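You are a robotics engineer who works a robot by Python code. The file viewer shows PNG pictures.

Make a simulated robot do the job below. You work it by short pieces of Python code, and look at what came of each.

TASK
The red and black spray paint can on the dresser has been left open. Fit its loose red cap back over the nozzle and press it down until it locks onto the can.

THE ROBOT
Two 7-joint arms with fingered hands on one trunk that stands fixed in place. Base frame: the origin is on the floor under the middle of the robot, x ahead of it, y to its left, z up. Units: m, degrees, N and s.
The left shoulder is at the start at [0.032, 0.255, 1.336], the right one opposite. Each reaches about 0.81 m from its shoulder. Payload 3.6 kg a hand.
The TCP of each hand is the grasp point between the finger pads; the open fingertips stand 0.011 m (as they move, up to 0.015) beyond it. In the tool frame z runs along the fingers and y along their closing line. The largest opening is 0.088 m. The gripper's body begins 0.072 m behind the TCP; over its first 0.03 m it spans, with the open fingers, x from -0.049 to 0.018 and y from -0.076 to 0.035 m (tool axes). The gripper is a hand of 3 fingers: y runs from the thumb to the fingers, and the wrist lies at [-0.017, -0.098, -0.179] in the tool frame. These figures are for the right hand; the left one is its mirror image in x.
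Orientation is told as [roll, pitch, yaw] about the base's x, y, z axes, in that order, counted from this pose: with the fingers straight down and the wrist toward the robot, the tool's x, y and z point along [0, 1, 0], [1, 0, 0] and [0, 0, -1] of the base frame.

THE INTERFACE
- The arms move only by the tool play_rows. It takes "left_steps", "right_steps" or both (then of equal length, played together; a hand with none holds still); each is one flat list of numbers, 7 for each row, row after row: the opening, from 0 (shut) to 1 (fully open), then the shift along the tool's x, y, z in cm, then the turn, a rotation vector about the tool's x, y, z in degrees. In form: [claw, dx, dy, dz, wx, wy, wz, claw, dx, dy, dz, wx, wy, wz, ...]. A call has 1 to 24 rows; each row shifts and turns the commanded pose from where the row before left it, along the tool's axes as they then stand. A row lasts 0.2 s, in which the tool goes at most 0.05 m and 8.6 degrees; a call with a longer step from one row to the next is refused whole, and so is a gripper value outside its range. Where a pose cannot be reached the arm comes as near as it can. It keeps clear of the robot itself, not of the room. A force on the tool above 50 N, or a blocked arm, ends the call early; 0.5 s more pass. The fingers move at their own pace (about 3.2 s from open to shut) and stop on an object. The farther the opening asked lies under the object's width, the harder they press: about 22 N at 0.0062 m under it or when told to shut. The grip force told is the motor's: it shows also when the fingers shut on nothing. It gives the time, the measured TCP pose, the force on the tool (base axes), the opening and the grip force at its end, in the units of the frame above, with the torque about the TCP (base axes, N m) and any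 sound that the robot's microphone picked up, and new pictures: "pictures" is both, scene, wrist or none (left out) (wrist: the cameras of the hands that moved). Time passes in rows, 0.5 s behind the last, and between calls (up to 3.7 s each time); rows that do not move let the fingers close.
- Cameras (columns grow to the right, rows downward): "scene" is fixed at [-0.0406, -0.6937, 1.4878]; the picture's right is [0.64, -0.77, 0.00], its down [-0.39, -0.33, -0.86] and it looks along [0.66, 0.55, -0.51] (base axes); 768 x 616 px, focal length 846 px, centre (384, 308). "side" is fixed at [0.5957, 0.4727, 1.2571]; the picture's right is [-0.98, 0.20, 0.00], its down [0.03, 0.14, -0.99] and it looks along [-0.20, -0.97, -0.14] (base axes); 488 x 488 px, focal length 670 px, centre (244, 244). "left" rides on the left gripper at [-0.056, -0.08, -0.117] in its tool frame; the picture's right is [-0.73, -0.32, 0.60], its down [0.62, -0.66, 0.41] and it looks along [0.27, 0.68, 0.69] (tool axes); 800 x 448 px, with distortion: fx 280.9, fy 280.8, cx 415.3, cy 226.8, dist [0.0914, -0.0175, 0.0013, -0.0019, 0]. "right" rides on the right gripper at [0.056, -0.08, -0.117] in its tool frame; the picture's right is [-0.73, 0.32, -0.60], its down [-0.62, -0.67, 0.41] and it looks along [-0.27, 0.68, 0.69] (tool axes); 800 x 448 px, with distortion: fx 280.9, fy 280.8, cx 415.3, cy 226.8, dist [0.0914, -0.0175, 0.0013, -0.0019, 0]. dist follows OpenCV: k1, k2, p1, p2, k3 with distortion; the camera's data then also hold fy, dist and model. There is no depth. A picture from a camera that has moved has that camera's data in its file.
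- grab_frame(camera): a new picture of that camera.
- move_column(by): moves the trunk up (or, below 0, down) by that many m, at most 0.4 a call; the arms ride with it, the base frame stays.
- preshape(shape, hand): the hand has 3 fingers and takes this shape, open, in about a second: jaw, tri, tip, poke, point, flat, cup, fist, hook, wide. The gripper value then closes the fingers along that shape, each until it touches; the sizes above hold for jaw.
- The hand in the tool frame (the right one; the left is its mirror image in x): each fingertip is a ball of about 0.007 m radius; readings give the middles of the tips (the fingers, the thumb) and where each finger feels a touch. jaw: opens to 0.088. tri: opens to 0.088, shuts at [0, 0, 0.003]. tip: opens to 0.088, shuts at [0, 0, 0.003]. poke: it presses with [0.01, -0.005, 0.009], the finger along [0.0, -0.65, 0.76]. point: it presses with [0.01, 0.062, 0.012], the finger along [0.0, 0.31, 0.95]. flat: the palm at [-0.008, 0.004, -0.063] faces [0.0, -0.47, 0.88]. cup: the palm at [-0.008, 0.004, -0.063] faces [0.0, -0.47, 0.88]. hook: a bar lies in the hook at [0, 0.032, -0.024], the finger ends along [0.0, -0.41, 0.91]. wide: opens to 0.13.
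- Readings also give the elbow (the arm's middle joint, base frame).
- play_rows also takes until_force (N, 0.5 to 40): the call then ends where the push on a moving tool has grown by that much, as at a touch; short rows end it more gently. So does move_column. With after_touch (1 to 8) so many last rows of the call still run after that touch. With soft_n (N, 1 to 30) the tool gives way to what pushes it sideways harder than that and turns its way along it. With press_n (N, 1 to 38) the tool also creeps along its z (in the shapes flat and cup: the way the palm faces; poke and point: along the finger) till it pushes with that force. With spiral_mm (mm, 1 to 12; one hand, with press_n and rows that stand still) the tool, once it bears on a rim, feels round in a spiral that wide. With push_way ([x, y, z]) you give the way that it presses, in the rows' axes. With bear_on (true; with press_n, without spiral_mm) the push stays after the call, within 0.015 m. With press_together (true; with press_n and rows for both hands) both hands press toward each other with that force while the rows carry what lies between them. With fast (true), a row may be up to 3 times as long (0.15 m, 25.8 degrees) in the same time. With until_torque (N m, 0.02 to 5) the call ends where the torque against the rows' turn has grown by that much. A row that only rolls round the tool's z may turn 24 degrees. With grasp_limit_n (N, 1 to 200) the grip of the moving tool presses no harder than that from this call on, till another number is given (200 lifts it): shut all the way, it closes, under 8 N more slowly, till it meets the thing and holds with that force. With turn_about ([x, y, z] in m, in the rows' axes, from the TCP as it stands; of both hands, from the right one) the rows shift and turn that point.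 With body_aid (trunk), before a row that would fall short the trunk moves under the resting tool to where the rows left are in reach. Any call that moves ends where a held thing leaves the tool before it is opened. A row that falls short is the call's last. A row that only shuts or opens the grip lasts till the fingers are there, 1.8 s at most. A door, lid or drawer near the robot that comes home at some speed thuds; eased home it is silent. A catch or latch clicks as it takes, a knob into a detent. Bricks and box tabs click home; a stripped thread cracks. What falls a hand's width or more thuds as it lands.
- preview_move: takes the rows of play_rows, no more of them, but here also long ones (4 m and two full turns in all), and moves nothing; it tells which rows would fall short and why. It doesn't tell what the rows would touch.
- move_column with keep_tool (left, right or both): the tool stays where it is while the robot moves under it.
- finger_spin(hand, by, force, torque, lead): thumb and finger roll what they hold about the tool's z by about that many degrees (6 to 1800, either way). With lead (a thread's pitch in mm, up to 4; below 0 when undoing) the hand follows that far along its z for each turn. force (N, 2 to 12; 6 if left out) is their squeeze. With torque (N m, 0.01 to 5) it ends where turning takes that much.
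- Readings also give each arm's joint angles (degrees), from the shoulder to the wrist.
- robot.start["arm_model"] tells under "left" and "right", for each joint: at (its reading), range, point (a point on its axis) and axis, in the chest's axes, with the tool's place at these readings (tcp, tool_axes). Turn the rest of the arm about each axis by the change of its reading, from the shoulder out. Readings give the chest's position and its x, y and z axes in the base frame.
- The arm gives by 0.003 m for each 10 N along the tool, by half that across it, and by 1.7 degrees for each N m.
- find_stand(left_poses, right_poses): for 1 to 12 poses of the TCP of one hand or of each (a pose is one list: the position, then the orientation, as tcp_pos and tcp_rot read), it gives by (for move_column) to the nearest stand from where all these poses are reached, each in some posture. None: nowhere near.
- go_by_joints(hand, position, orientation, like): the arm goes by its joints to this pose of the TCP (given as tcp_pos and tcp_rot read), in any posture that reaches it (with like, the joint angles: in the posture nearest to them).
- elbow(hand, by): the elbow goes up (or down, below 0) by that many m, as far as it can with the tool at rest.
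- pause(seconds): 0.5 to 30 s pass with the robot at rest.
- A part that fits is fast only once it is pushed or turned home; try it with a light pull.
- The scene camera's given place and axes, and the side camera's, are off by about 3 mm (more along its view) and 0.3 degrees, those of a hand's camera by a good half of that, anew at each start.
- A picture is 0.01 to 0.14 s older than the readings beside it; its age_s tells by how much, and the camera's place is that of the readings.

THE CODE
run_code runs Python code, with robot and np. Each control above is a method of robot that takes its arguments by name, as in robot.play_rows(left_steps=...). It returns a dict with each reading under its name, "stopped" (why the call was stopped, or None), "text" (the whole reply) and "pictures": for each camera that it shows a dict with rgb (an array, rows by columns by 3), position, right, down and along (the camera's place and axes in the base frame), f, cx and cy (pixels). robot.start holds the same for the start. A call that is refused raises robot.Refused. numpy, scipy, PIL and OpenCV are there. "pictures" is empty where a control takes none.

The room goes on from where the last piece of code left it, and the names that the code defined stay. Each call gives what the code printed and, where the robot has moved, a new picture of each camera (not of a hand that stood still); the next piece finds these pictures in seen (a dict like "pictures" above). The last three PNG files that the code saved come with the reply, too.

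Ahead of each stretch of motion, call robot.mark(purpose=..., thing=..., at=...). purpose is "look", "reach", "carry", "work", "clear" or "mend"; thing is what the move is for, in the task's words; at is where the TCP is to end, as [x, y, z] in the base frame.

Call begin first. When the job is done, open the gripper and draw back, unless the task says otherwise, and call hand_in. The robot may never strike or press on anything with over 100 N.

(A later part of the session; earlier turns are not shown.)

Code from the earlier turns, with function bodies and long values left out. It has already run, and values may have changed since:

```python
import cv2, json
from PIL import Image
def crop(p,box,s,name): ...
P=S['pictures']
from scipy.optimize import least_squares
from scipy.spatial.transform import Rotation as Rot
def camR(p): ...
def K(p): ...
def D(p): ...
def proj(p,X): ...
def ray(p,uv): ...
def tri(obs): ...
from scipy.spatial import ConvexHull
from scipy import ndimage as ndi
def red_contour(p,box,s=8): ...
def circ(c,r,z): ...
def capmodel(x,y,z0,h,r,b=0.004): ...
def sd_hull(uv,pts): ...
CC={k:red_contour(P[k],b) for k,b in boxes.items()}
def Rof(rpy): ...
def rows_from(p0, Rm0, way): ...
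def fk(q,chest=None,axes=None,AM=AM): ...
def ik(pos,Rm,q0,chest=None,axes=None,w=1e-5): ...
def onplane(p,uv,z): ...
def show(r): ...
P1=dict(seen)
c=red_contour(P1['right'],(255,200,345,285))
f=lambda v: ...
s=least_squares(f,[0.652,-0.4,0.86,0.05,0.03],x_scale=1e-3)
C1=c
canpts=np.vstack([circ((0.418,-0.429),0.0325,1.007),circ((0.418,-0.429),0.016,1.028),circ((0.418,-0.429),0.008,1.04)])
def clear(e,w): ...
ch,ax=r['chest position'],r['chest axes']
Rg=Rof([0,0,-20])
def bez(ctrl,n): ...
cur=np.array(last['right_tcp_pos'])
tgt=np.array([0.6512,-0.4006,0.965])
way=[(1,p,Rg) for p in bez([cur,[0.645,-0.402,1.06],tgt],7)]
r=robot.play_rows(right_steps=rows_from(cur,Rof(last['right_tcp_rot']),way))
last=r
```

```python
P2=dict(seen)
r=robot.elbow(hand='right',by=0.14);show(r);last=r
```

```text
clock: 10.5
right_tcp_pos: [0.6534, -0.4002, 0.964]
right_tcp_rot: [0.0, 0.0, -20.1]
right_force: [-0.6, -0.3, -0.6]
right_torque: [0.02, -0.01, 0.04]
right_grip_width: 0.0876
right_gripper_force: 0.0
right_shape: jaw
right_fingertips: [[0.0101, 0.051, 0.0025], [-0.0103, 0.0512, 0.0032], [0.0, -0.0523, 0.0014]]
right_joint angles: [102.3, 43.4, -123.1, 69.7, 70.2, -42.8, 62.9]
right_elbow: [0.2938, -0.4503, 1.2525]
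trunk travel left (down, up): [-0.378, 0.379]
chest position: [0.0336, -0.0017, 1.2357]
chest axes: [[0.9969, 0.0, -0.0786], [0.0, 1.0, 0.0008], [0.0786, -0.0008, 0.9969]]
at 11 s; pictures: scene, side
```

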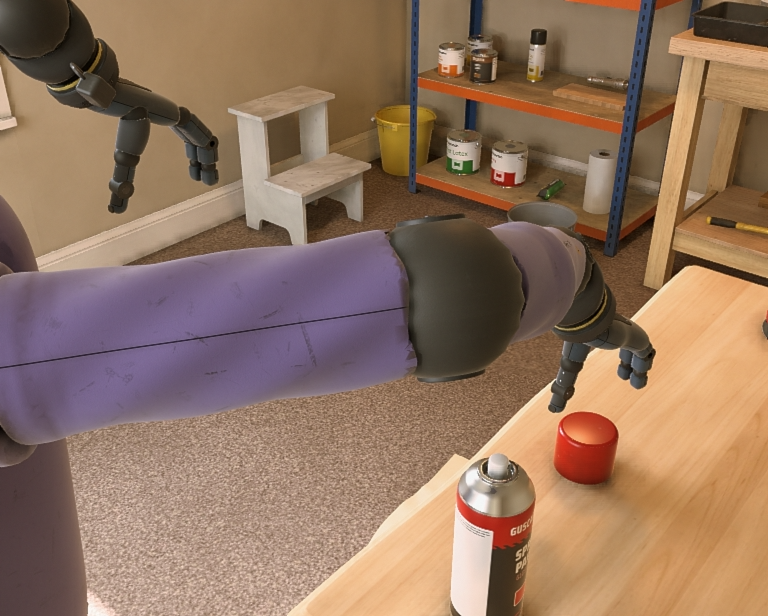

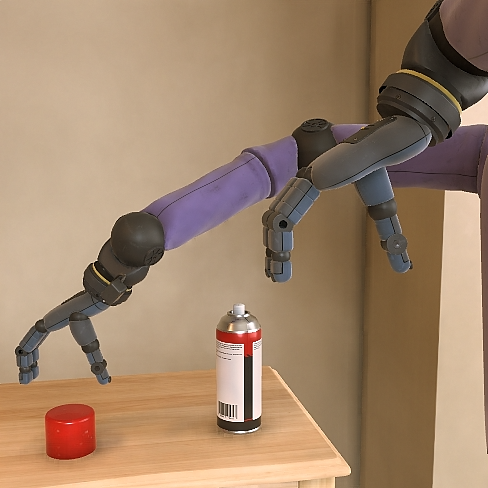

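```python
C2=red_contour(P2['right'],(278,258,410,382))
keep=~((C2[:,0]+C2[:,1]*1.0>700)&(C2[:,1]>315))
C2=C2[keep]
f=lambda v:sd_hull(proj(P2['right'],capmodel(v[0],v[1],0.8605,0.0514,0.0314)),C2)
s=least_squares(f,[0.652,-0.4],x_scale=1e-3,loss='soft_l1');print(s.x,np.std(s.fun))
f=lambda v:np.r_[sd_hull(proj(P['right'],capmodel(*v)),CC['right']),sd_hull(proj(P1['right'],capmodel(*v)),C1),sd_hull(proj(P2['right'],capmodel(*v)),C2)]
s=least_squares(f,[0.652,-0.4,0.86,0.05,0.03,0.004],x_scale=1e-3,loss='soft_l1');print(s.x,np.std(s.fun))
def overlay(p,box,s,name,sets):
    im=cv2.resize(p['rgb'][box[1]:box[3],box[0]:box[2]],None,fx=s,fy=s,interpolation=cv2.INTER_CUBIC).copy()
    for X,col in sets:
        for u in (proj(p,X)-box[:2])*s: cv2.circle(im,(int(u[0]),int(u[1])),2,col,-1)
    Image.fromarray(im).save(name)
tips=np.array(last['right_tcp_pos'])+np.array(last['right_fingertips'])@Rof(last['right_tcp_rot']).T
overlay(seen['side'],(0,330,140,470),7,'a.png',[(tips,(0,255,0))])
overlay(seen['scene'],(530,340,670,490),7,'b.png',[(tips,(0,255,0))])
```

```text
[ 0.65178801 -0.39923999] 1.0060902425666254
[ 6.52794849e-01 -4.01021668e-01  8.52733693e-01  5.45065615e-02
  3.16287328e-02  5.39144919e-04] 0.646187036531131
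at 11 s; pictures: a.png, b.png
```

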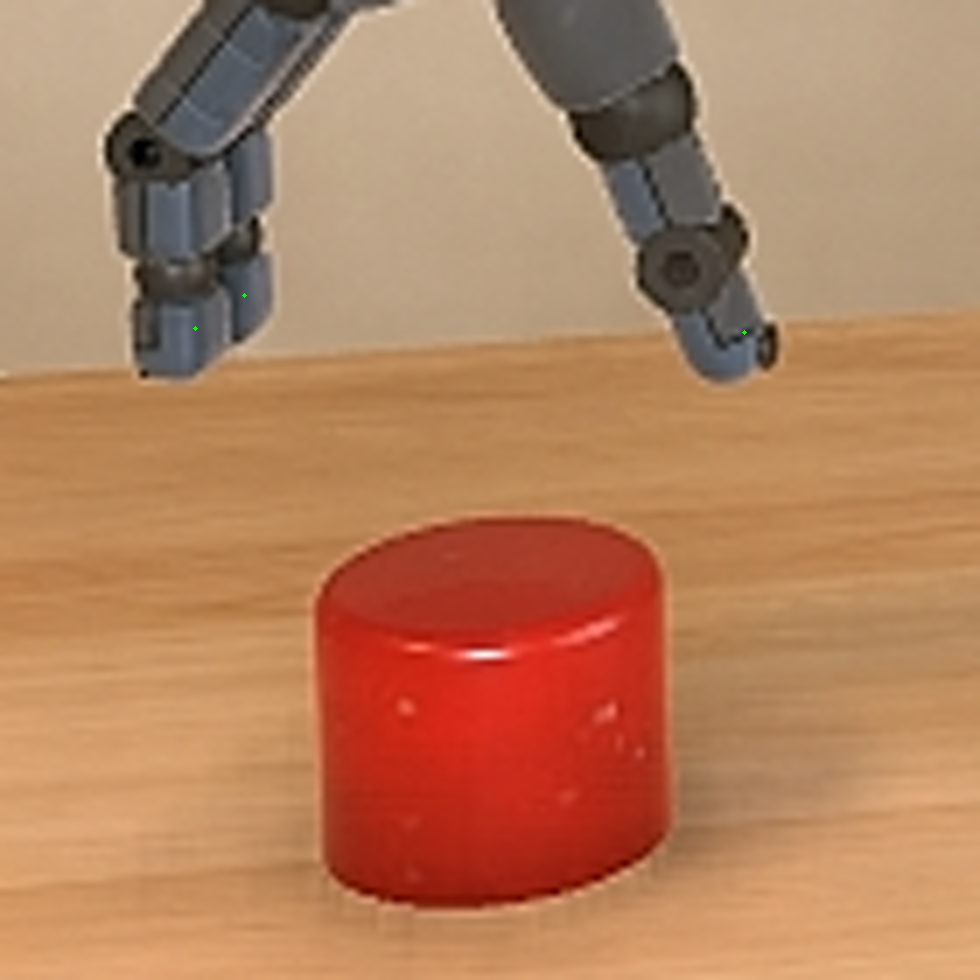

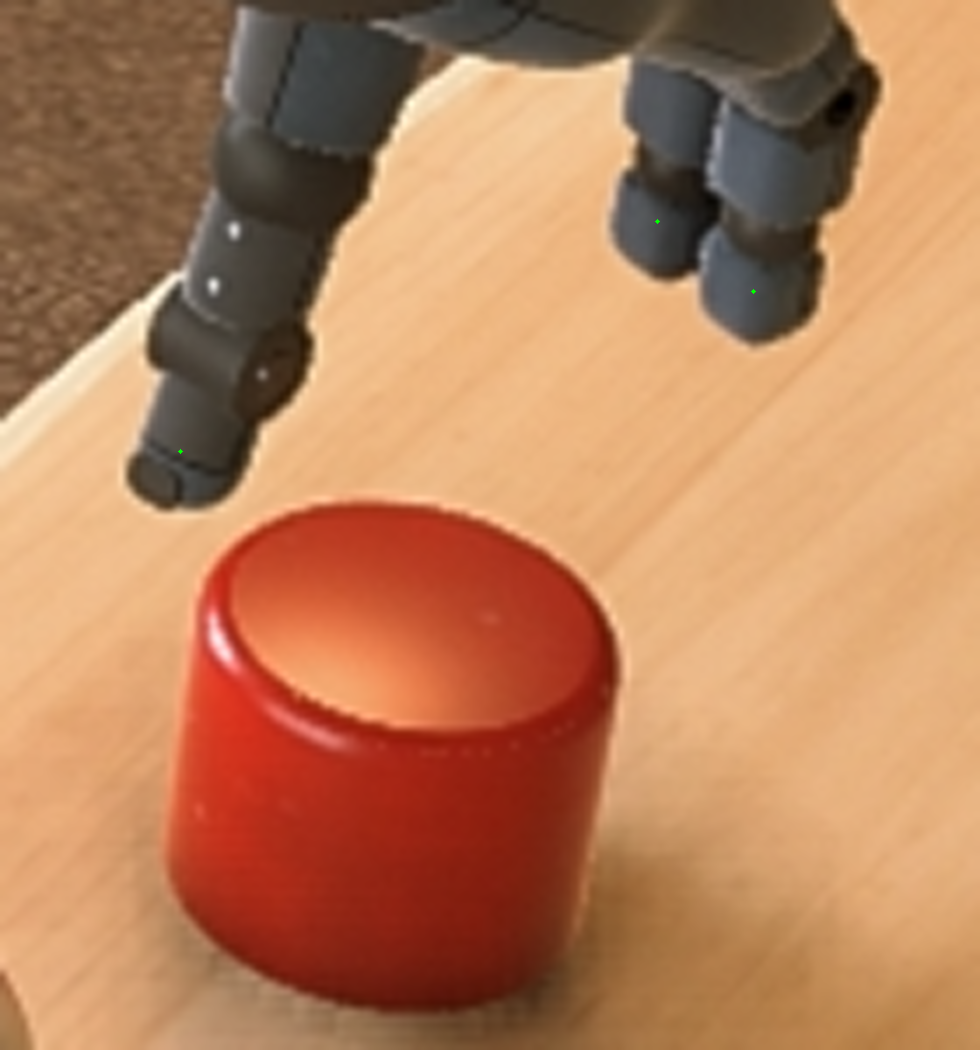

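```python
cur=np.array(last['right_tcp_pos'])
tgt=np.array([0.6512,-0.4002,0.897])
robot.mark(purpose='reach',thing='red cap',at=tgt.tolist())
pts=bez([cur,[tgt[0],tgt[1],0.94],tgt],6)
way=[(c,p,Rg) for c,p in zip(np.linspace(0.98,0.86,6),pts)]
r=robot.play_rows(right_steps=rows_from(cur,Rg,way));show(r);last=r
```

```text
clock: 12.2
right_tcp_pos: [0.65, -0.4001, 0.8973]
right_tcp_rot: [0.0, 0.1, -20.1]
right_force: [0.0, -0.6, 0.0]
right_torque: [-0.01, -0.02, -0.02]
right_grip_width: 0.0764
right_gripper_force: 0.1
right_shape: jaw
right_fingertips: [[0.0092, 0.0443, 0.0028], [-0.0106, 0.044, 0.0035], [0.0005, -0.0429, 0.003]]
right_joint angles: [93.3, 41.0, -122.1, 64.6, 64.9, -37.2, 67.3]
right_elbow: [0.3001, -0.4374, 1.2159]
right joints allow a turn about the tool's z of: [60.0, -10.0]
trunk travel left (down, up): [-0.378, 0.379]
chest position: [0.0337, -0.0019, 1.2357]
chest axes: [[0.9969, 0.0001, -0.0786], [0.0, 1.0, 0.001], [0.0786, -0.001, 0.9969]]
at 12 s; pictures: scene, right, side
```

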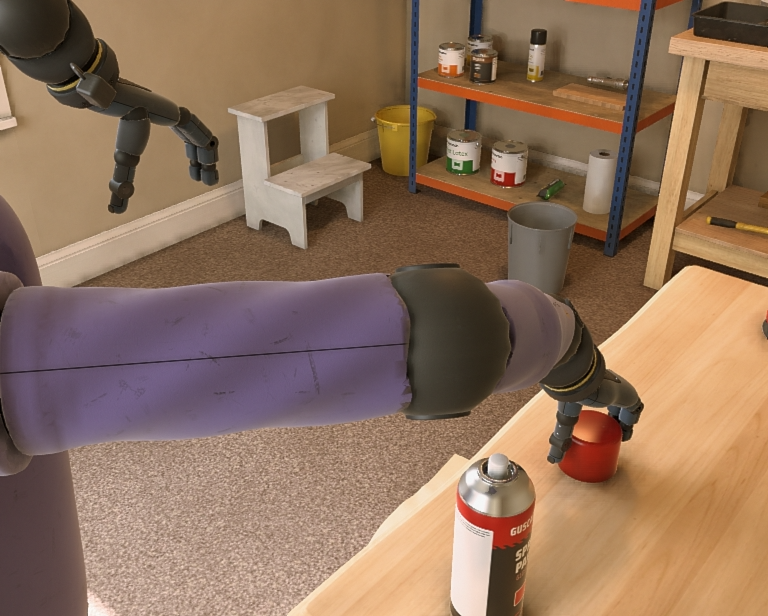

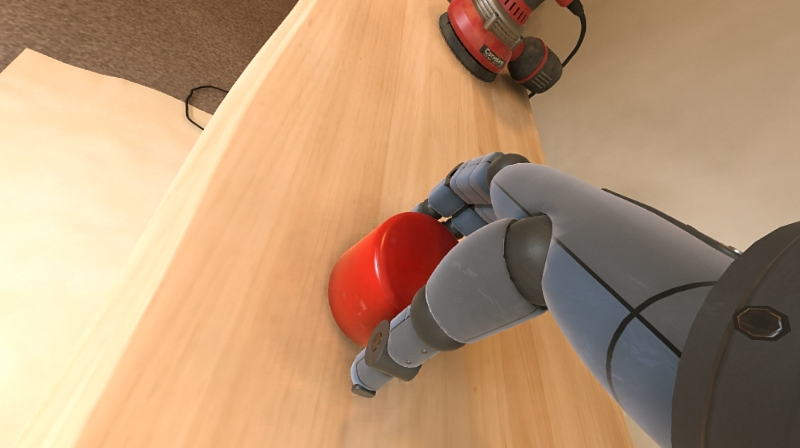

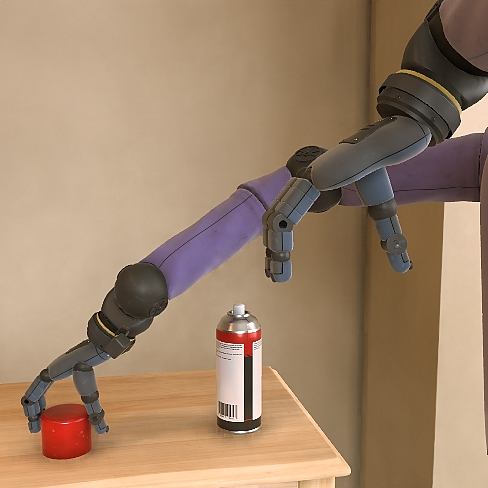

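```python
P3=dict(seen)
crop(P3['side'],(10,350,130,470),8,'a.png');crop(P3['scene'],(535,380,655,495),8,'b.png');crop(P3['right'],(310,170,520,410),4,'c.png')
```

```text
at 12 s; pictures: a.png, b.png, c.png
```

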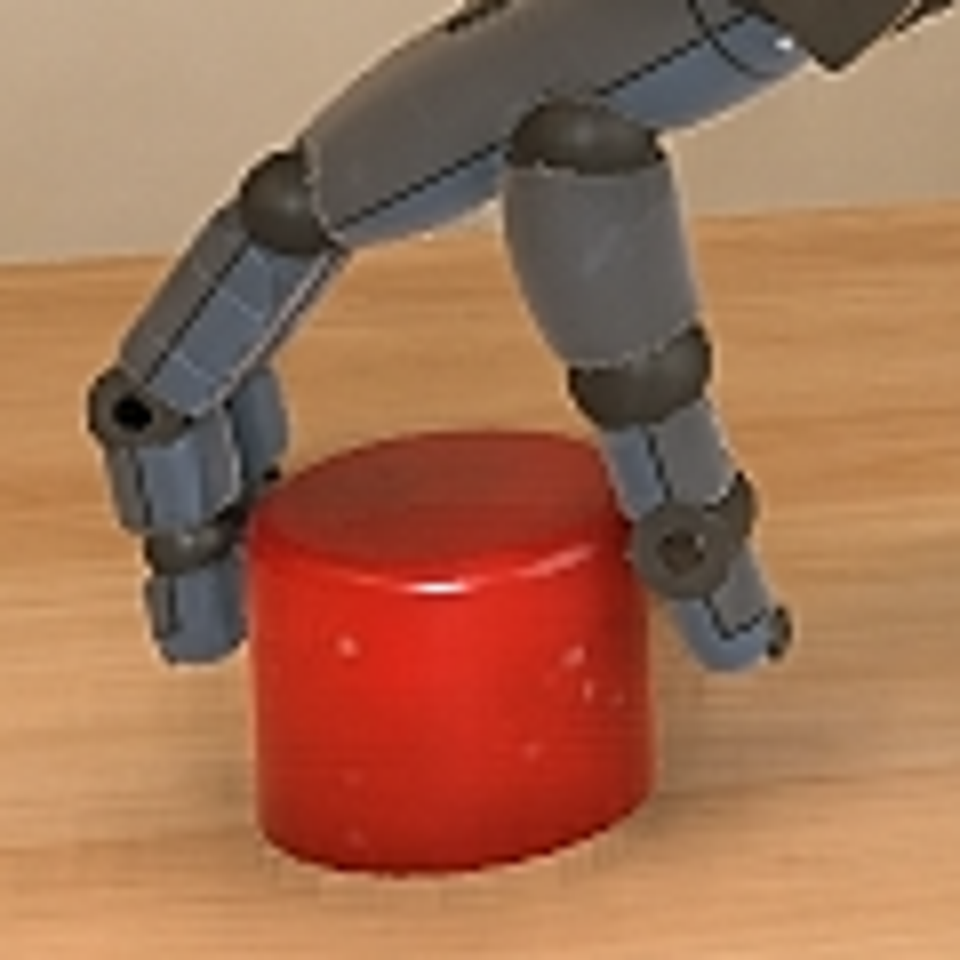

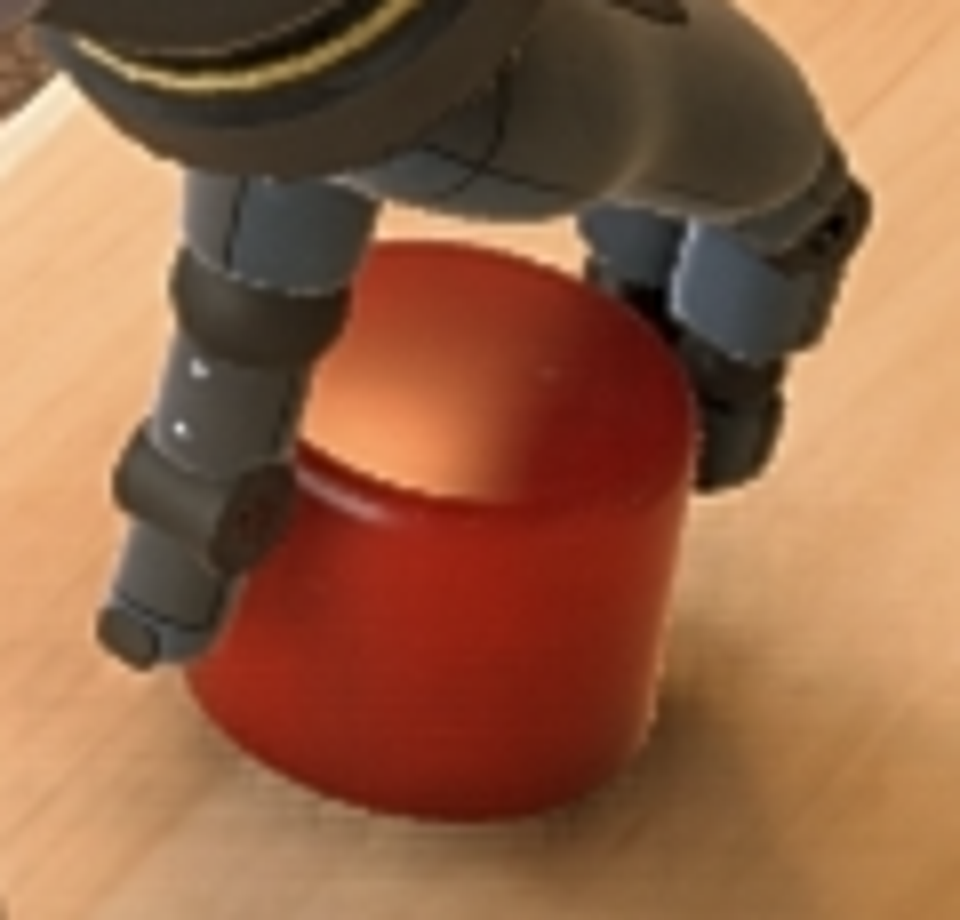

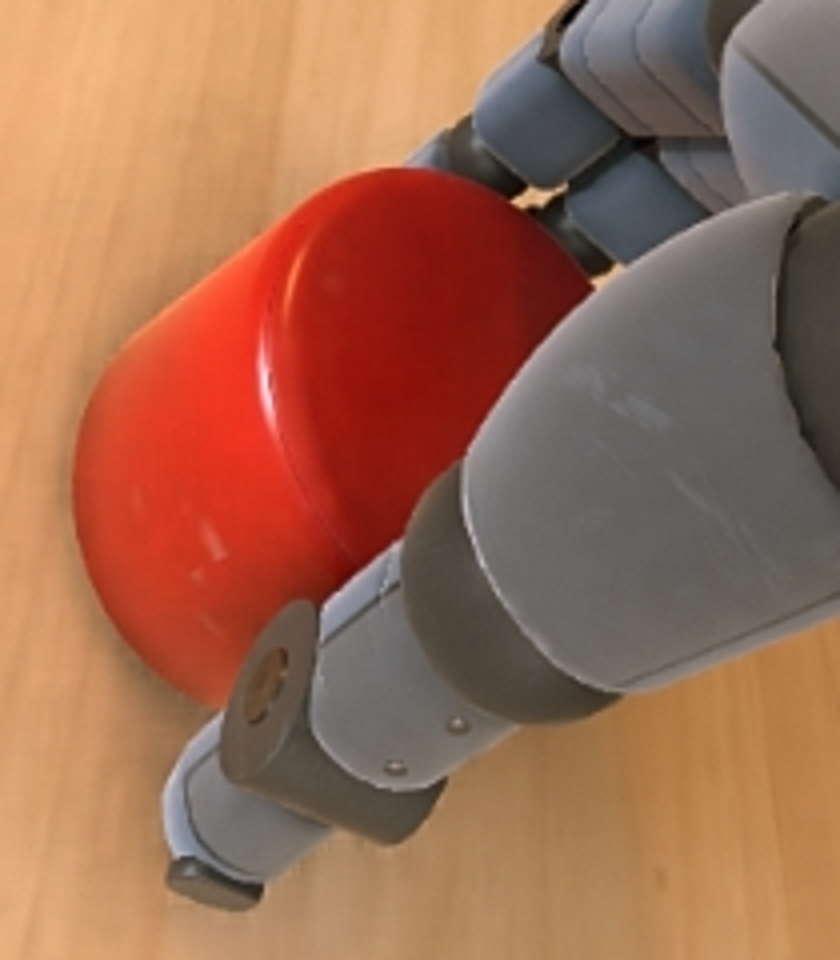

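```python
def tool_pt(p,uv,xt,pos,Rm):
    o=Rm.T@(p['position']-pos);d=Rm.T@ray(p,uv);return (o+d*(xt-o[0])/d[0])
pos=np.array(last['right_tcp_pos']);Rm=Rof(last['right_tcp_rot'])
print('open .076')
for n,uv,xt in [('pip disc',(130,412),0.019),('dip',(187,543),0.01),('tip',(196,620),0.01),('th mcp',(640,375),0.0),('th ip disc',(680,548),0.01),('th tip',(735,628),0.0)]:
    print(n,(tool_pt(P3['side'],(10+uv[0]/8+2,350+uv[1]/8-1.5),xt,pos,Rm)*1000).round(1))
for n,a,b,c in [('th mcp',(640,375),(262,305),(520,590)),('th ip',(697,530),(205,495),(325,720)),('th tip',(735,628),(172,612),(235,815))]:
    X,e=tri([(P3['side'],(10+a[0]/8+2,350+a[1]/8-1.5)),(P3['scene'],(535+b[0]/8-1,380+b[1]/8)),(P3['right'],(310+c[0]/4,170+c[1]/4))]);print(n,(Rm.T@(X-pos)*1000).round(1),e)
print('open .088')
pos2=np.array([0.6534,-0.4002,0.964])
for n,uv,xt in [('pip disc',(143,152),0.019),('dip',(176,275),0.01),('tip',(180,338),0.01),('th mcp',(635,112),0.0),('th ip disc',(681,270),0.01),('th tip',(727,345),0.0)]:
    print(n,(tool_pt(P3['side'],(uv[0]/7+2,330+uv[1]/7-1.5),xt,pos2,Rm)*1000).round(1))
```

```text
open .076
pip disc [ 19.   51.1 -35.8]
dip [ 10.   46.9 -10.1]
tip [10.  46.   3.2]
th mcp [  0.  -28.3 -39.4]
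th ip disc [ 10.  -38.1 -14.4]
th tip [  0.  -43.1   3.2]
th mcp [  2.6 -29.7 -39.7] [array([0.3, 0.6]), array([ 0.1, -0.4]), array([ 1.1, -0.1])]
th ip [  1.  -37.6 -12.5] [array([0., 1.]), array([-0.4, -0.6]), array([3. , 0.5])]
th tip [ -1.2 -43.3   4.3] [array([0.5, 0.5]), array([-0.8, -0.1]), array([ 2.8, -2.4])]
open .088
pip disc [ 19.   52.1 -36.1]
dip [10.  51.4 -9.8]
tip [10.  51.3  2.4]
th mcp [  0.  -35.3 -41.9]
th ip disc [ 10.  -47.  -15.5]
th tip [  0.  -51.6   2. ]
at 12 s; pictures: none, as the robot has not moved
```

```python
cs=red_contour(P3['side'],(30,395,105,468));cs=cs[cs[:,1]>436]
cc=red_contour(P3['scene'],(545,400,630,495));cc=cc[(cc[:,1]>466)|((cc[:,0]>600)&(cc[:,1]>445))]
f=lambda v:np.r_[sd_hull(proj(P3['side'],capmodel(v[0],v[1],0.8604,0.0516,0.0313)),cs),sd_hull(proj(P3['scene'],capmodel(v[0],v[1],0.8604,0.0516,0.0313)),cc)]
s=least_squares(f,[0.655,-0.4],x_scale=1e-3,loss='soft_l1');print(s.x,np.std(s.fun))
capxy=s.x
ch,ax=last['chest position'],last['chest axes'];qn=np.array(last['right_joint angles'])
pts=fk(qn,ch,ax)[2];print('now',clear(pts[3],pts[5]),pts[3],pts[5])
for yaw in [-20,-30,-35]:
    Rm=Rof([0,-12,yaw]);print(yaw,'down in tool',Rm.T@[0,0,-1])
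    q,e=ik(np.array([0.652,-0.401,0.894]),Rm,qn,ch,ax);pts=fk(q,ch,ax)[2]
    print(q.round(0),round(e,4),pts[3].round(3),pts[5].round(3),'axis-to-can',clear(pts[3],pts[5]).round(3))
    for p in [[0.64,-0.40,1.0],[0.55,-0.41,1.09],[0.48,-0.42,1.1],[0.416,-0.429,1.09],[0.416,-0.429,1.035]]:
        q,e=ik(np.array(p),Rm,q,ch,ax);pts=fk(q,ch,ax)[2];print('   ',q.round(0),round(e,4),pts[3].round(3),pts[5].round(3),proj(P['scene'],pts[[3,5]]).round(0).tolist())
```

```text
[ 0.65765814 -0.4021088 ] 0.44900051487697035
now 0.09722515400459589 [ 0.30195211 -0.44100689  1.21494588] [ 0.55022801 -0.38103342  1.07866202]
-20 down in tool [-6.93889390e-18 -2.07911691e-01  9.78147601e-01]
[  88.   45. -116.   72.   34.  -39.   90.] 0.0 [ 0.286 -0.457  1.194] [ 0.521 -0.371  1.049] axis-to-can 0.064
    [ 101.   53. -115.   86.   44.  -48.   79.] 0.0 [ 0.261 -0.487  1.247] [ 0.509 -0.37   1.155] [[453.0, 350.0], [510.0, 268.0]]
    [ 114.   70. -111.  111.   49.  -64.   73.] 0.0 [ 0.178 -0.539  1.269] [ 0.419 -0.38   1.245] [[439.0, 439.0], [462.0, 206.0]]
    [ 117.   83. -110.  125.   48.  -69.   70.] 0.0 [ 0.116 -0.561  1.251] [ 0.349 -0.39   1.255] [[380.0, 591.0], [412.0, 229.0]]
    [ 117.   96. -109.  137.   47.  -72.   68.] 0.0 [ 0.051 -0.568  1.225] [ 0.285 -0.399  1.245] [[264.0, 787.0], [357.0, 284.0]]
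    [ 111.   95. -116.  136.   35.  -65.   75.] 0.0 [ 0.052 -0.568  1.222] [ 0.285 -0.399  1.19 ] [[268.0, 789.0], [358.0, 361.0]]
-30 down in tool [ 0.         -0.20791169  0.9781476 ]
[  89.   42. -119.   71.   36.  -47.   99.] 0.0 [ 0.299 -0.443  1.198] [ 0.529 -0.349  1.049] axis-to-can 0.077
    [ 102.   49. -117.   85.   44.  -57.   89.] 0.0 [ 0.275 -0.473  1.252] [ 0.517 -0.348  1.155] [[447.0, 323.0], [492.0, 257.0]]
    [ 115.   66. -114.  111.   47.  -72.   84.] 0.0 [ 0.196 -0.529  1.278] [ 0.427 -0.358  1.245] [[446.0, 391.0], [443.0, 195.0]]
    [ 119.   79. -113.  126.   46.  -78.   82.] 0.0 [ 0.136 -0.555  1.262] [ 0.357 -0.368  1.255] [[404.0, 529.0], [393.0, 216.0]]
    [ 119.   91. -113.  138.   44.  -81.   80.] 0.0 [ 0.075 -0.567  1.234] [ 0.293 -0.377  1.245] [[314.0, 715.0], [337.0, 268.0]]
    [ 113.   90. -119.  137.   33.  -76.   87.] 0.0 [ 0.078 -0.567  1.229] [ 0.293 -0.377  1.19 ] [[320.0, 717.0], [340.0, 344.0]]
-35 down in tool [ 6.93889390e-18 -2.07911691e-01  9.78147601e-01]
[  90.   40. -120.   70.   38.  -51.  102.] 0.0 [ 0.305 -0.434  1.199] [ 0.534 -0.339  1.049] axis-to-can 0.085
    [ 103.   47. -118.   84.   45.  -61.   94.] 0.0 [ 0.282 -0.465  1.255] [ 0.522 -0.338  1.155] [[444.0, 308.0], [485.0, 252.0]]
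    [ 116.   64. -116.  110.   47.  -76.   89.] 0.0 [ 0.205 -0.523  1.284] [ 0.432 -0.348  1.245] [[448.0, 364.0], [435.0, 189.0]]
    [ 120.   76. -115.  125.   46.  -82.   88.] 0.0 [ 0.147 -0.551  1.268] [ 0.362 -0.358  1.255] [[414.0, 495.0], [385.0, 210.0]]
    [ 121.   88. -115.  138.   43.  -86.   86.] 0.0 [ 0.088 -0.566  1.24 ] [ 0.298 -0.367  1.245] [[338.0, 673.0], [330.0, 260.0]]
    [ 114.   88. -121.  137.   33.  -81.   93.] 0.0 [ 0.092 -0.566  1.234] [ 0.298 -0.367  1.19 ] [[346.0, 675.0], [333.0, 335.0]]
at 12 s; pictures: none, as the robot has not moved
```

```python
from scipy.spatial.transform import Slerp
def slerp(Ra,Rb,s): return Slerp([0,1],Rot.from_matrix([Ra,Rb]))(s).as_matrix()
Rh=Rof([0,-12,-32])
cur=np.array(last['right_tcp_pos'])
tgt=np.array([0.6526,-0.3999,0.894])
robot.mark(purpose='reach',thing='red cap',at=tgt.tolist())
ss=(1-np.cos(np.linspace(0,np.pi,6)[1:]))/2
way=[(0.86,cur+(tgt-cur)*s,slerp(Rg,Rh,s)) for s in ss]+[(0.86,tgt,Rh),(0.5,tgt,Rh)]
r=robot.play_rows(right_steps=rows_from(cur,Rg,way));show(r);last=r
```

```text
clock: 14.6
right_tcp_pos: [0.6509, -0.4003, 0.8942]
right_tcp_rot: [0.0, -11.6, -32.0]
right_force: [0.4, 0.0, -0.5]
right_mean force: [-0.03, -0.14, 0.24]
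right_torque: [-0.01, 0.01, -0.01]
right_grip_width: 0.0616
right_gripper_force: 21.8
right_shape: jaw
right_fingertips: [[0.0101, 0.0359, 0.0029], [-0.01, 0.0358, 0.0034], [0.0002, -0.0386, 0.0033]]
right_touch: [[0.0083, 0.0314, 0.0029], [-0.0078, 0.0317, 0.0027], [0.0002, -0.0335, 0.0042]]
right_joint angles: [90.6, 40.7, -121.0, 72.1, 37.1, -49.1, 100.8]
right_elbow: [0.3002, -0.4372, 1.2078]
right joints allow a turn about the tool's z of: [70.0, -40.0]
trunk travel left (down, up): [-0.378, 0.379]
chest position: [0.0335, -0.0018, 1.2357]
chest axes: [[0.9969, 0.0001, -0.0785], [0.0, 1.0, 0.0009], [0.0785, -0.0009, 0.9969]]
at 15 s; pictures: scene, right, side
```

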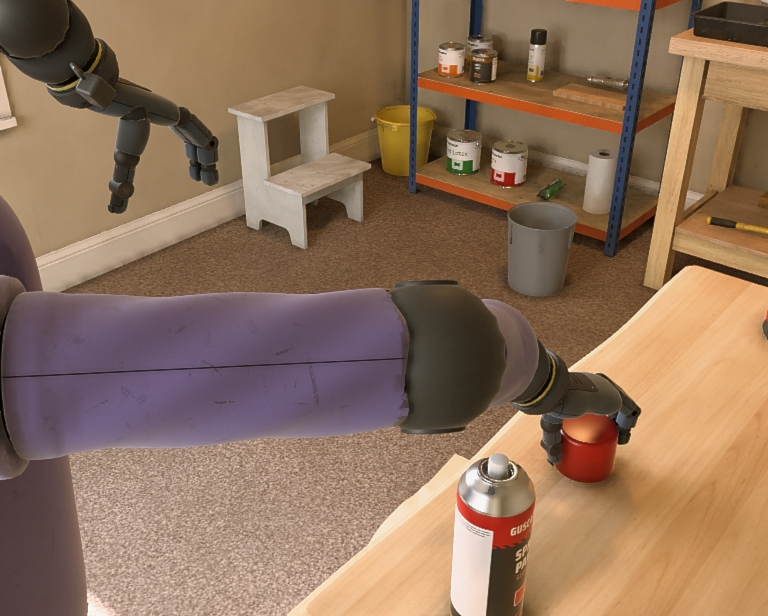

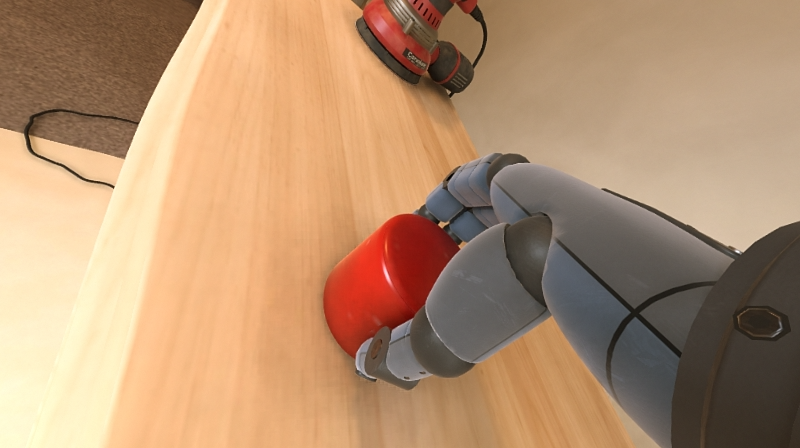

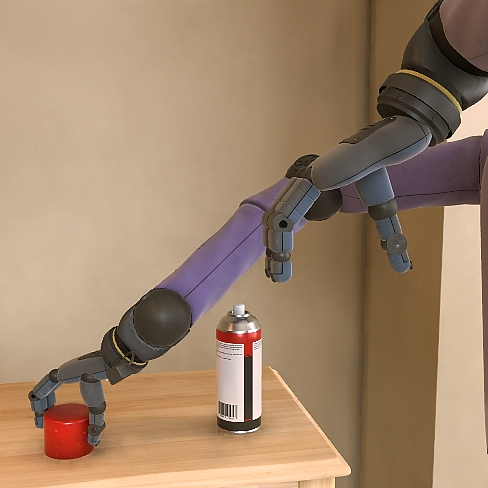

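```python
P4=dict(seen);r4=last
crop(P4['side'],(10,350,130,470),8,'a.png');crop(P4['scene'],(530,380,650,495),8,'b.png');crop(P4['right'],(310,170,520,410),4,'c.png')
```

```text
at 15 s; pictures: a.png, b.png, c.png
```

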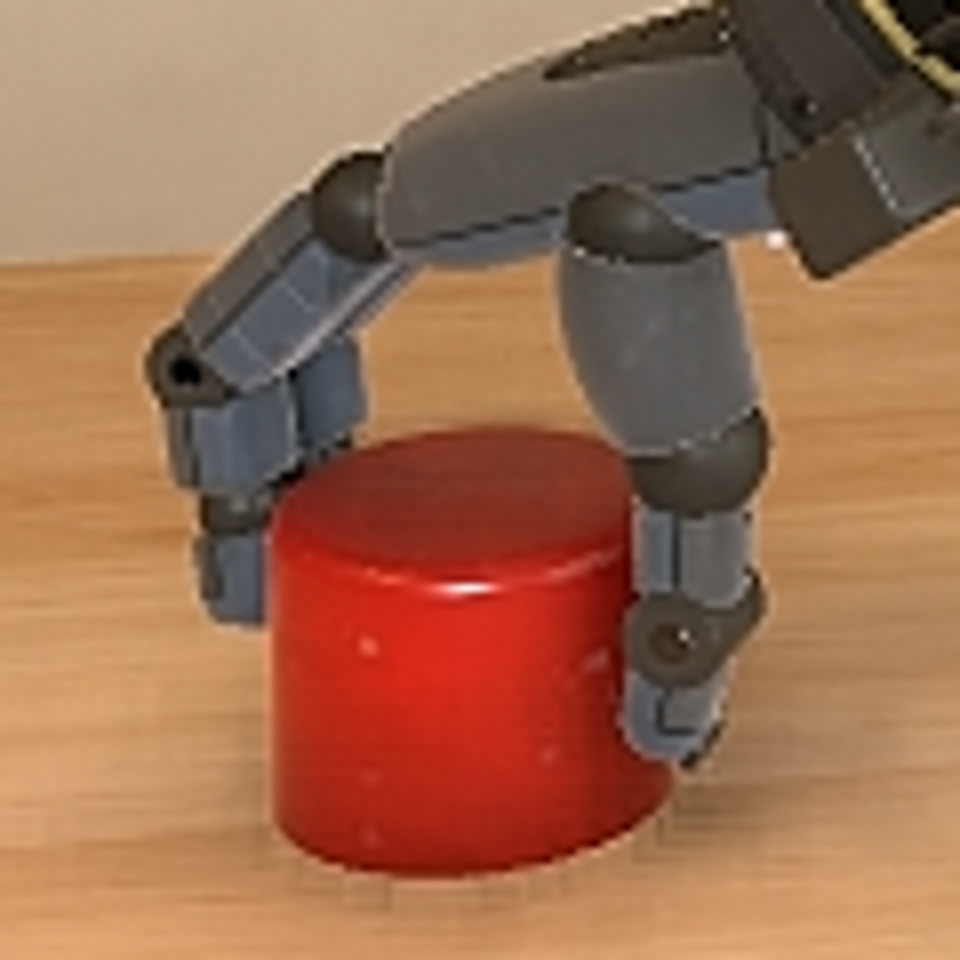

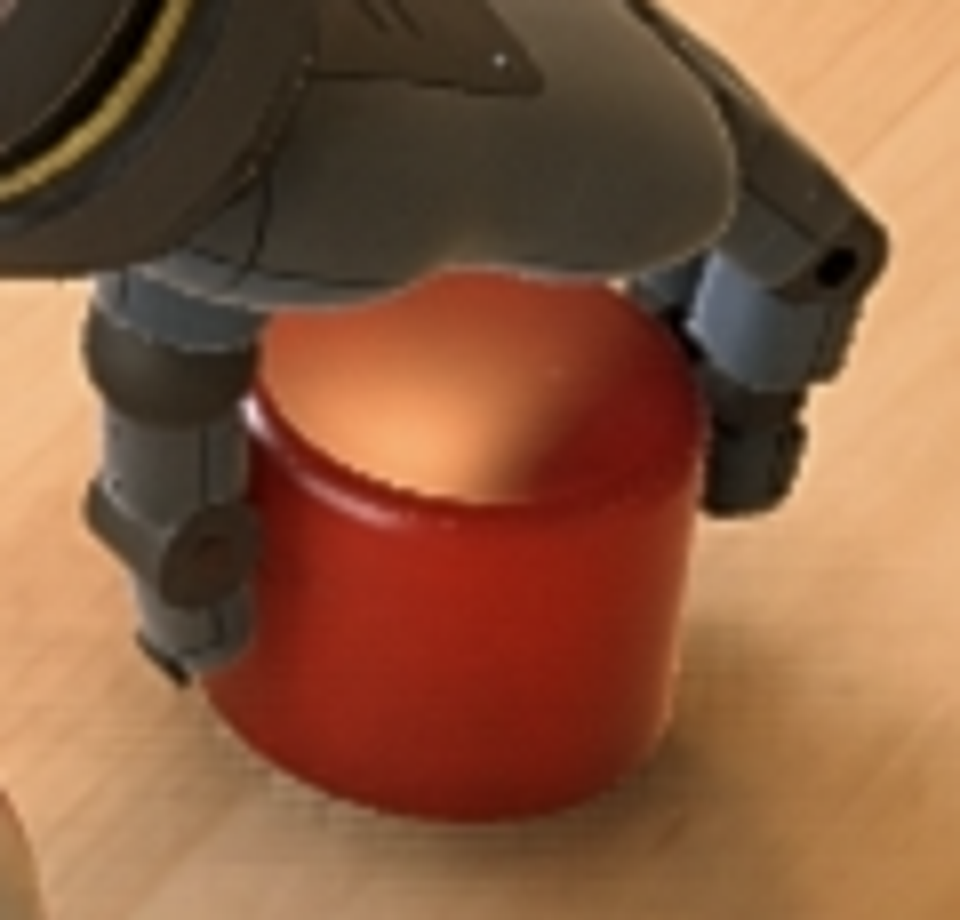

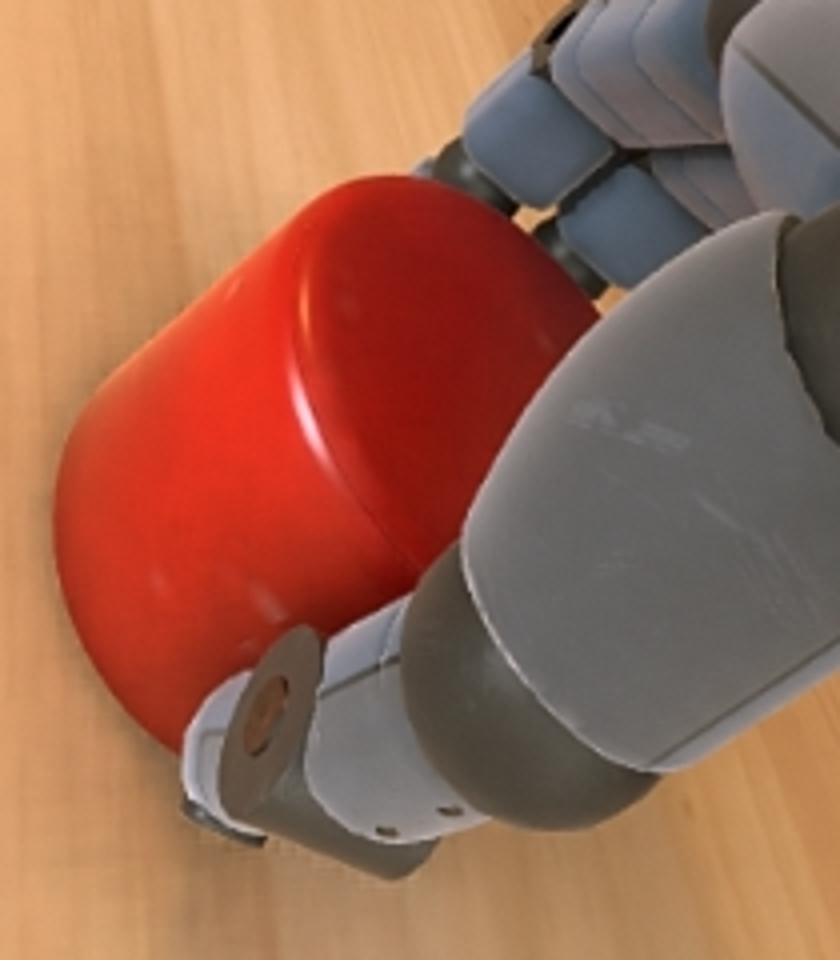

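```python
cs=red_contour(P4['side'],(30,395,105,468));cs=cs[((cs[:,1]>431)&(cs[:,0]<80))|(cs[:,1]>449)]
cc=red_contour(P4['scene'],(545,400,630,495));cc=cc[(cc[:,1]>468)|((cc[:,0]>600)&(cc[:,1]>447))]
f=lambda v:np.r_[sd_hull(proj(P4['side'],capmodel(v[0],v[1],0.8604,0.0516,0.0313)),cs),sd_hull(proj(P4['scene'],capmodel(v[0],v[1],0.8604,0.0516,0.0313)),cc)]
s=least_squares(f,[0.655,-0.4],x_scale=1e-3,loss='soft_l1');print(s.x,np.std(s.fun))
cur=np.array(last['right_tcp_pos']);off=s.x-cur[:2];print('off',off)
assert np.abs(off).max()<0.006
tgt=np.r_[np.array([0.4185,-0.4289])-off,1.086]
pts=bez([cur,[0.655,-0.40,1.08],[0.58,-0.41,1.13],tgt],14)
print(pts.round(3),np.linalg.norm(np.diff(np.vstack([cur,pts]),axis=0),axis=1).max())
robot.mark(purpose='carry',thing='red cap',at=tgt.tolist())
r=robot.play_rows(right_steps=rows_from(cur,Rh,[(0.5,p,Rh) for p in pts]));show(r);last=r
```

```text
[ 0.65467451 -0.39971823] 0.4489827008618935
off [0.00377451 0.00058177]
[[ 0.651 -0.4    0.899]
 [ 0.651 -0.4    0.913]
 [ 0.65  -0.4    0.936]
 [ 0.648 -0.401  0.967]
 [ 0.641 -0.402  1.003]
 [ 0.626 -0.404  1.041]
 [ 0.599 -0.407  1.074]
 [ 0.562 -0.412  1.094]
 [ 0.522 -0.417  1.101]
 [ 0.486 -0.421  1.1  ]
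 [ 0.456 -0.425  1.095]
 [ 0.433 -0.427  1.091]
 [ 0.419 -0.429  1.087]
 [ 0.415 -0.429  1.086]] 0.04274795166050336
clock: 17.9
right_tcp_pos: [0.4142, -0.4298, 1.0852]
right_tcp_rot: [0.0, -11.9, -31.8]
right_force: [-0.6, -0.8, 0.3]
right_torque: [0.0, 0.05, 0.02]
right_grip_width: 0.0613
right_gripper_force: 21.8
right_shape: jaw
right_fingertips: [[0.0101, 0.0359, 0.0029], [-0.01, 0.0358, 0.0034], [0.0002, -0.0386, 0.0033]]
right_touch: [[0.0081, 0.0324, 0.0028], [-0.0077, 0.0322, 0.0029], [0.0001, -0.0327, 0.0039]]
right_joint angles: [126.3, 90.5, -120.2, 138.4, 42.7, -83.3, 82.3]
right_elbow: [0.0782, -0.5662, 1.2315]
right joints allow a turn about the tool's z of: [90.0, -240.0]
trunk travel left (down, up): [-0.378, 0.379]
chest position: [0.0322, -0.0009, 1.2354]
chest axes: [[0.9969, 0.0001, -0.0783], [0.0, 1.0, 0.0012], [0.0783, -0.0012, 0.9969]]
at 18 s; pictures: scene, right, side
```

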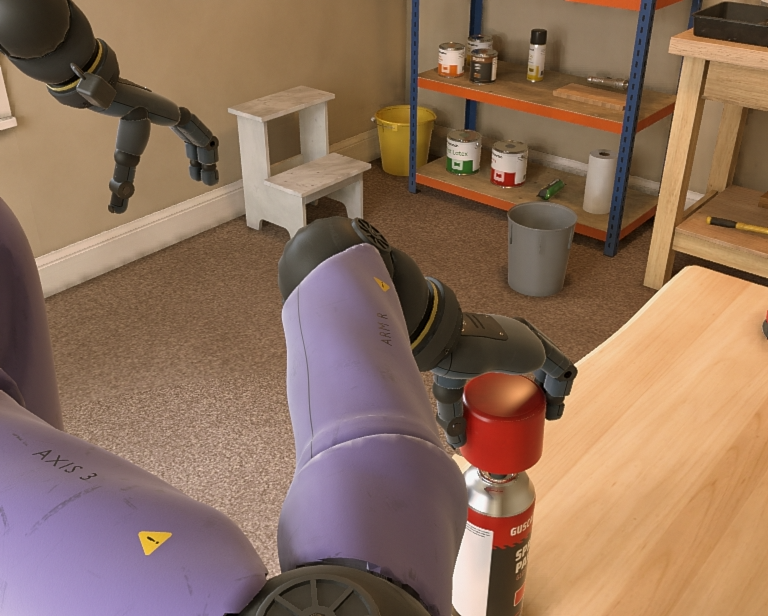

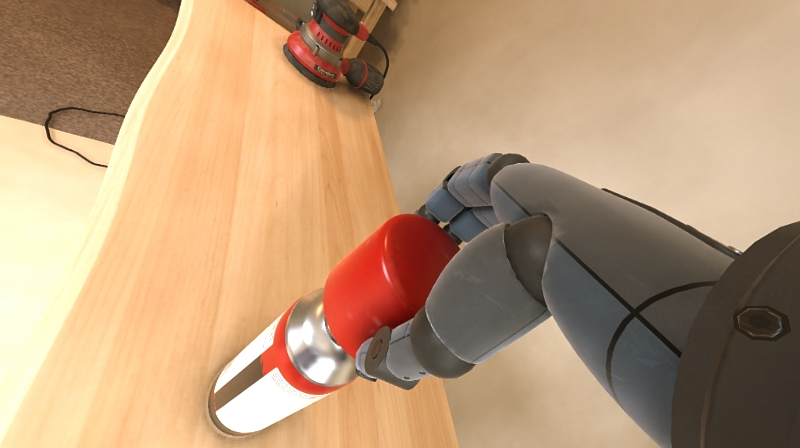

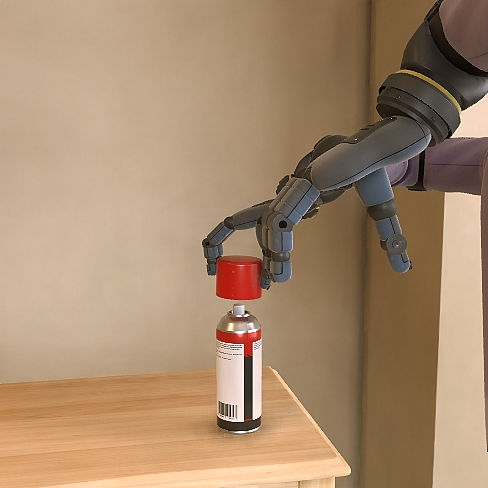

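```python
P5=dict(seen);r5=last
def capm(v,h=0.0516,r=0.0313):
    m=capmodel(0,0,0,h,r);return m@Rot.from_rotvec([v[3],v[4],0]).as_matrix().T+v[:3]
def edge_pts(p,uv,mask=None,w=3.0,n=120):
    # subpixel edge of redness along the normals of the hull of uv
    H=ConvexHull(uv);poly=uv[H.vertices];poly=np.vstack([poly,poly[:1]])
    L=np.r_[0,np.cumsum(np.linalg.norm(np.diff(poly,axis=0),axis=1))];s=np.linspace(0,L[-1],n,endpoint=False)
    c=np.c_[np.interp(s,L,poly[:,0]),np.interp(s,L,poly[:,1])]
    t=np.roll(c,-1,0)-np.roll(c,1,0);nn=np.c_[t[:,1],-t[:,0]];nn/=np.linalg.norm(nn,axis=1)[:,None]
    if ((c-c.mean(0))*nn).sum()<0: nn=-nn
    g=p['rgb'].astype(float)@[0.299,0.587,0.114];d=np.arange(-w,w+1e-6,0.1);out=[]
    for ci,ni in zip(c,nn):
        if mask is not None and not mask(ci):continue
        q=ci+d[:,None]*ni-0.5;pr=ndi.map_coordinates(g,[q[:,1],q[:,0]],order=1)
        gr=np.abs(ndi.gaussian_filter1d(pr,5,order=1));k=gr.argmax()
        if gr[k]>0.8 and 3<k<len(d)-4: out.append(ci+d[k]*ni)
    return np.array(out)
v=np.array([0.418,-0.429,1.0515,0,0])
masks={'side':lambda c:not(c[0]>258 and c[1]<291) and not(c[0]<220 and c[1]<277),'scene':lambda c:c[1]>450 or (c[0]>530 and c[1]>422) or (c[1]<400 and 470<c[0]<535)}
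for it in range(2):
    E={k:edge_pts(P5[k],proj(P5[k],capm(v)),masks[k]) for k in masks}
    f=lambda u:np.concatenate([sd_hull(proj(P5[k],capm(u[:5],u[5],u[6])),E[k]) for k in E])
    s=least_squares(f,np.r_[v,0.0516,0.0313],x_scale=1e-3,loss='soft_l1',f_scale=0.3);v=s.x[:5];print(s.x.round(4),np.degrees(v[3:]).round(2),np.std(s.fun))
canv=np.array([0.4185,-0.4289])
def ov2(p,box,s,name,sets,pts=None):
    im=cv2.resize(p['rgb'][box[1]:box[3],box[0]:box[2]],None,fx=s,fy=s,interpolation=cv2.INTER_CUBIC).copy()
    for X,col in sets:
        uv=(proj(p,X)-box[:2])*s;H=ConvexHull(uv);cv2.polylines(im,[uv[H.vertices].astype(np.int32)],True,col,1,cv2.LINE_AA)
    if pts is not None:
        for u in (pts-box[:2])*s: cv2.circle(im,(int(u[0]),int(u[1])),2,(0,0,255),-1)
    Image.fromarray(im).save(name)
sets=[(capm(v,*s.x[5:]),(0,255,0)),(np.vstack([circ(canv,0.032,1.0068),circ(canv,0.032,0.865)]),(0,255,255))]
ov2(P5['side'],(195,240,285,440),6,'a.png',sets,E['side']);ov2(P5['scene'],(430,360,580,616),5,'b.png',sets,E['scene']);ov2(P5['right'],(195,195,475,445),4,'c.png',sets)
```

```text
[ 0.4178 -0.4297  1.0532 -0.0028 -0.0321  0.0512  0.0325] [-0.16 -1.84] 0.7735801578528604
[ 4.1810e-01 -4.2960e-01  1.0532e+00 -1.0000e-04 -3.8600e-02  5.1400e-02
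  3.2600e-02] [-0.01 -2.21] 0.7508020988016932
at 18 s; pictures: a.png, b.png, c.png
```

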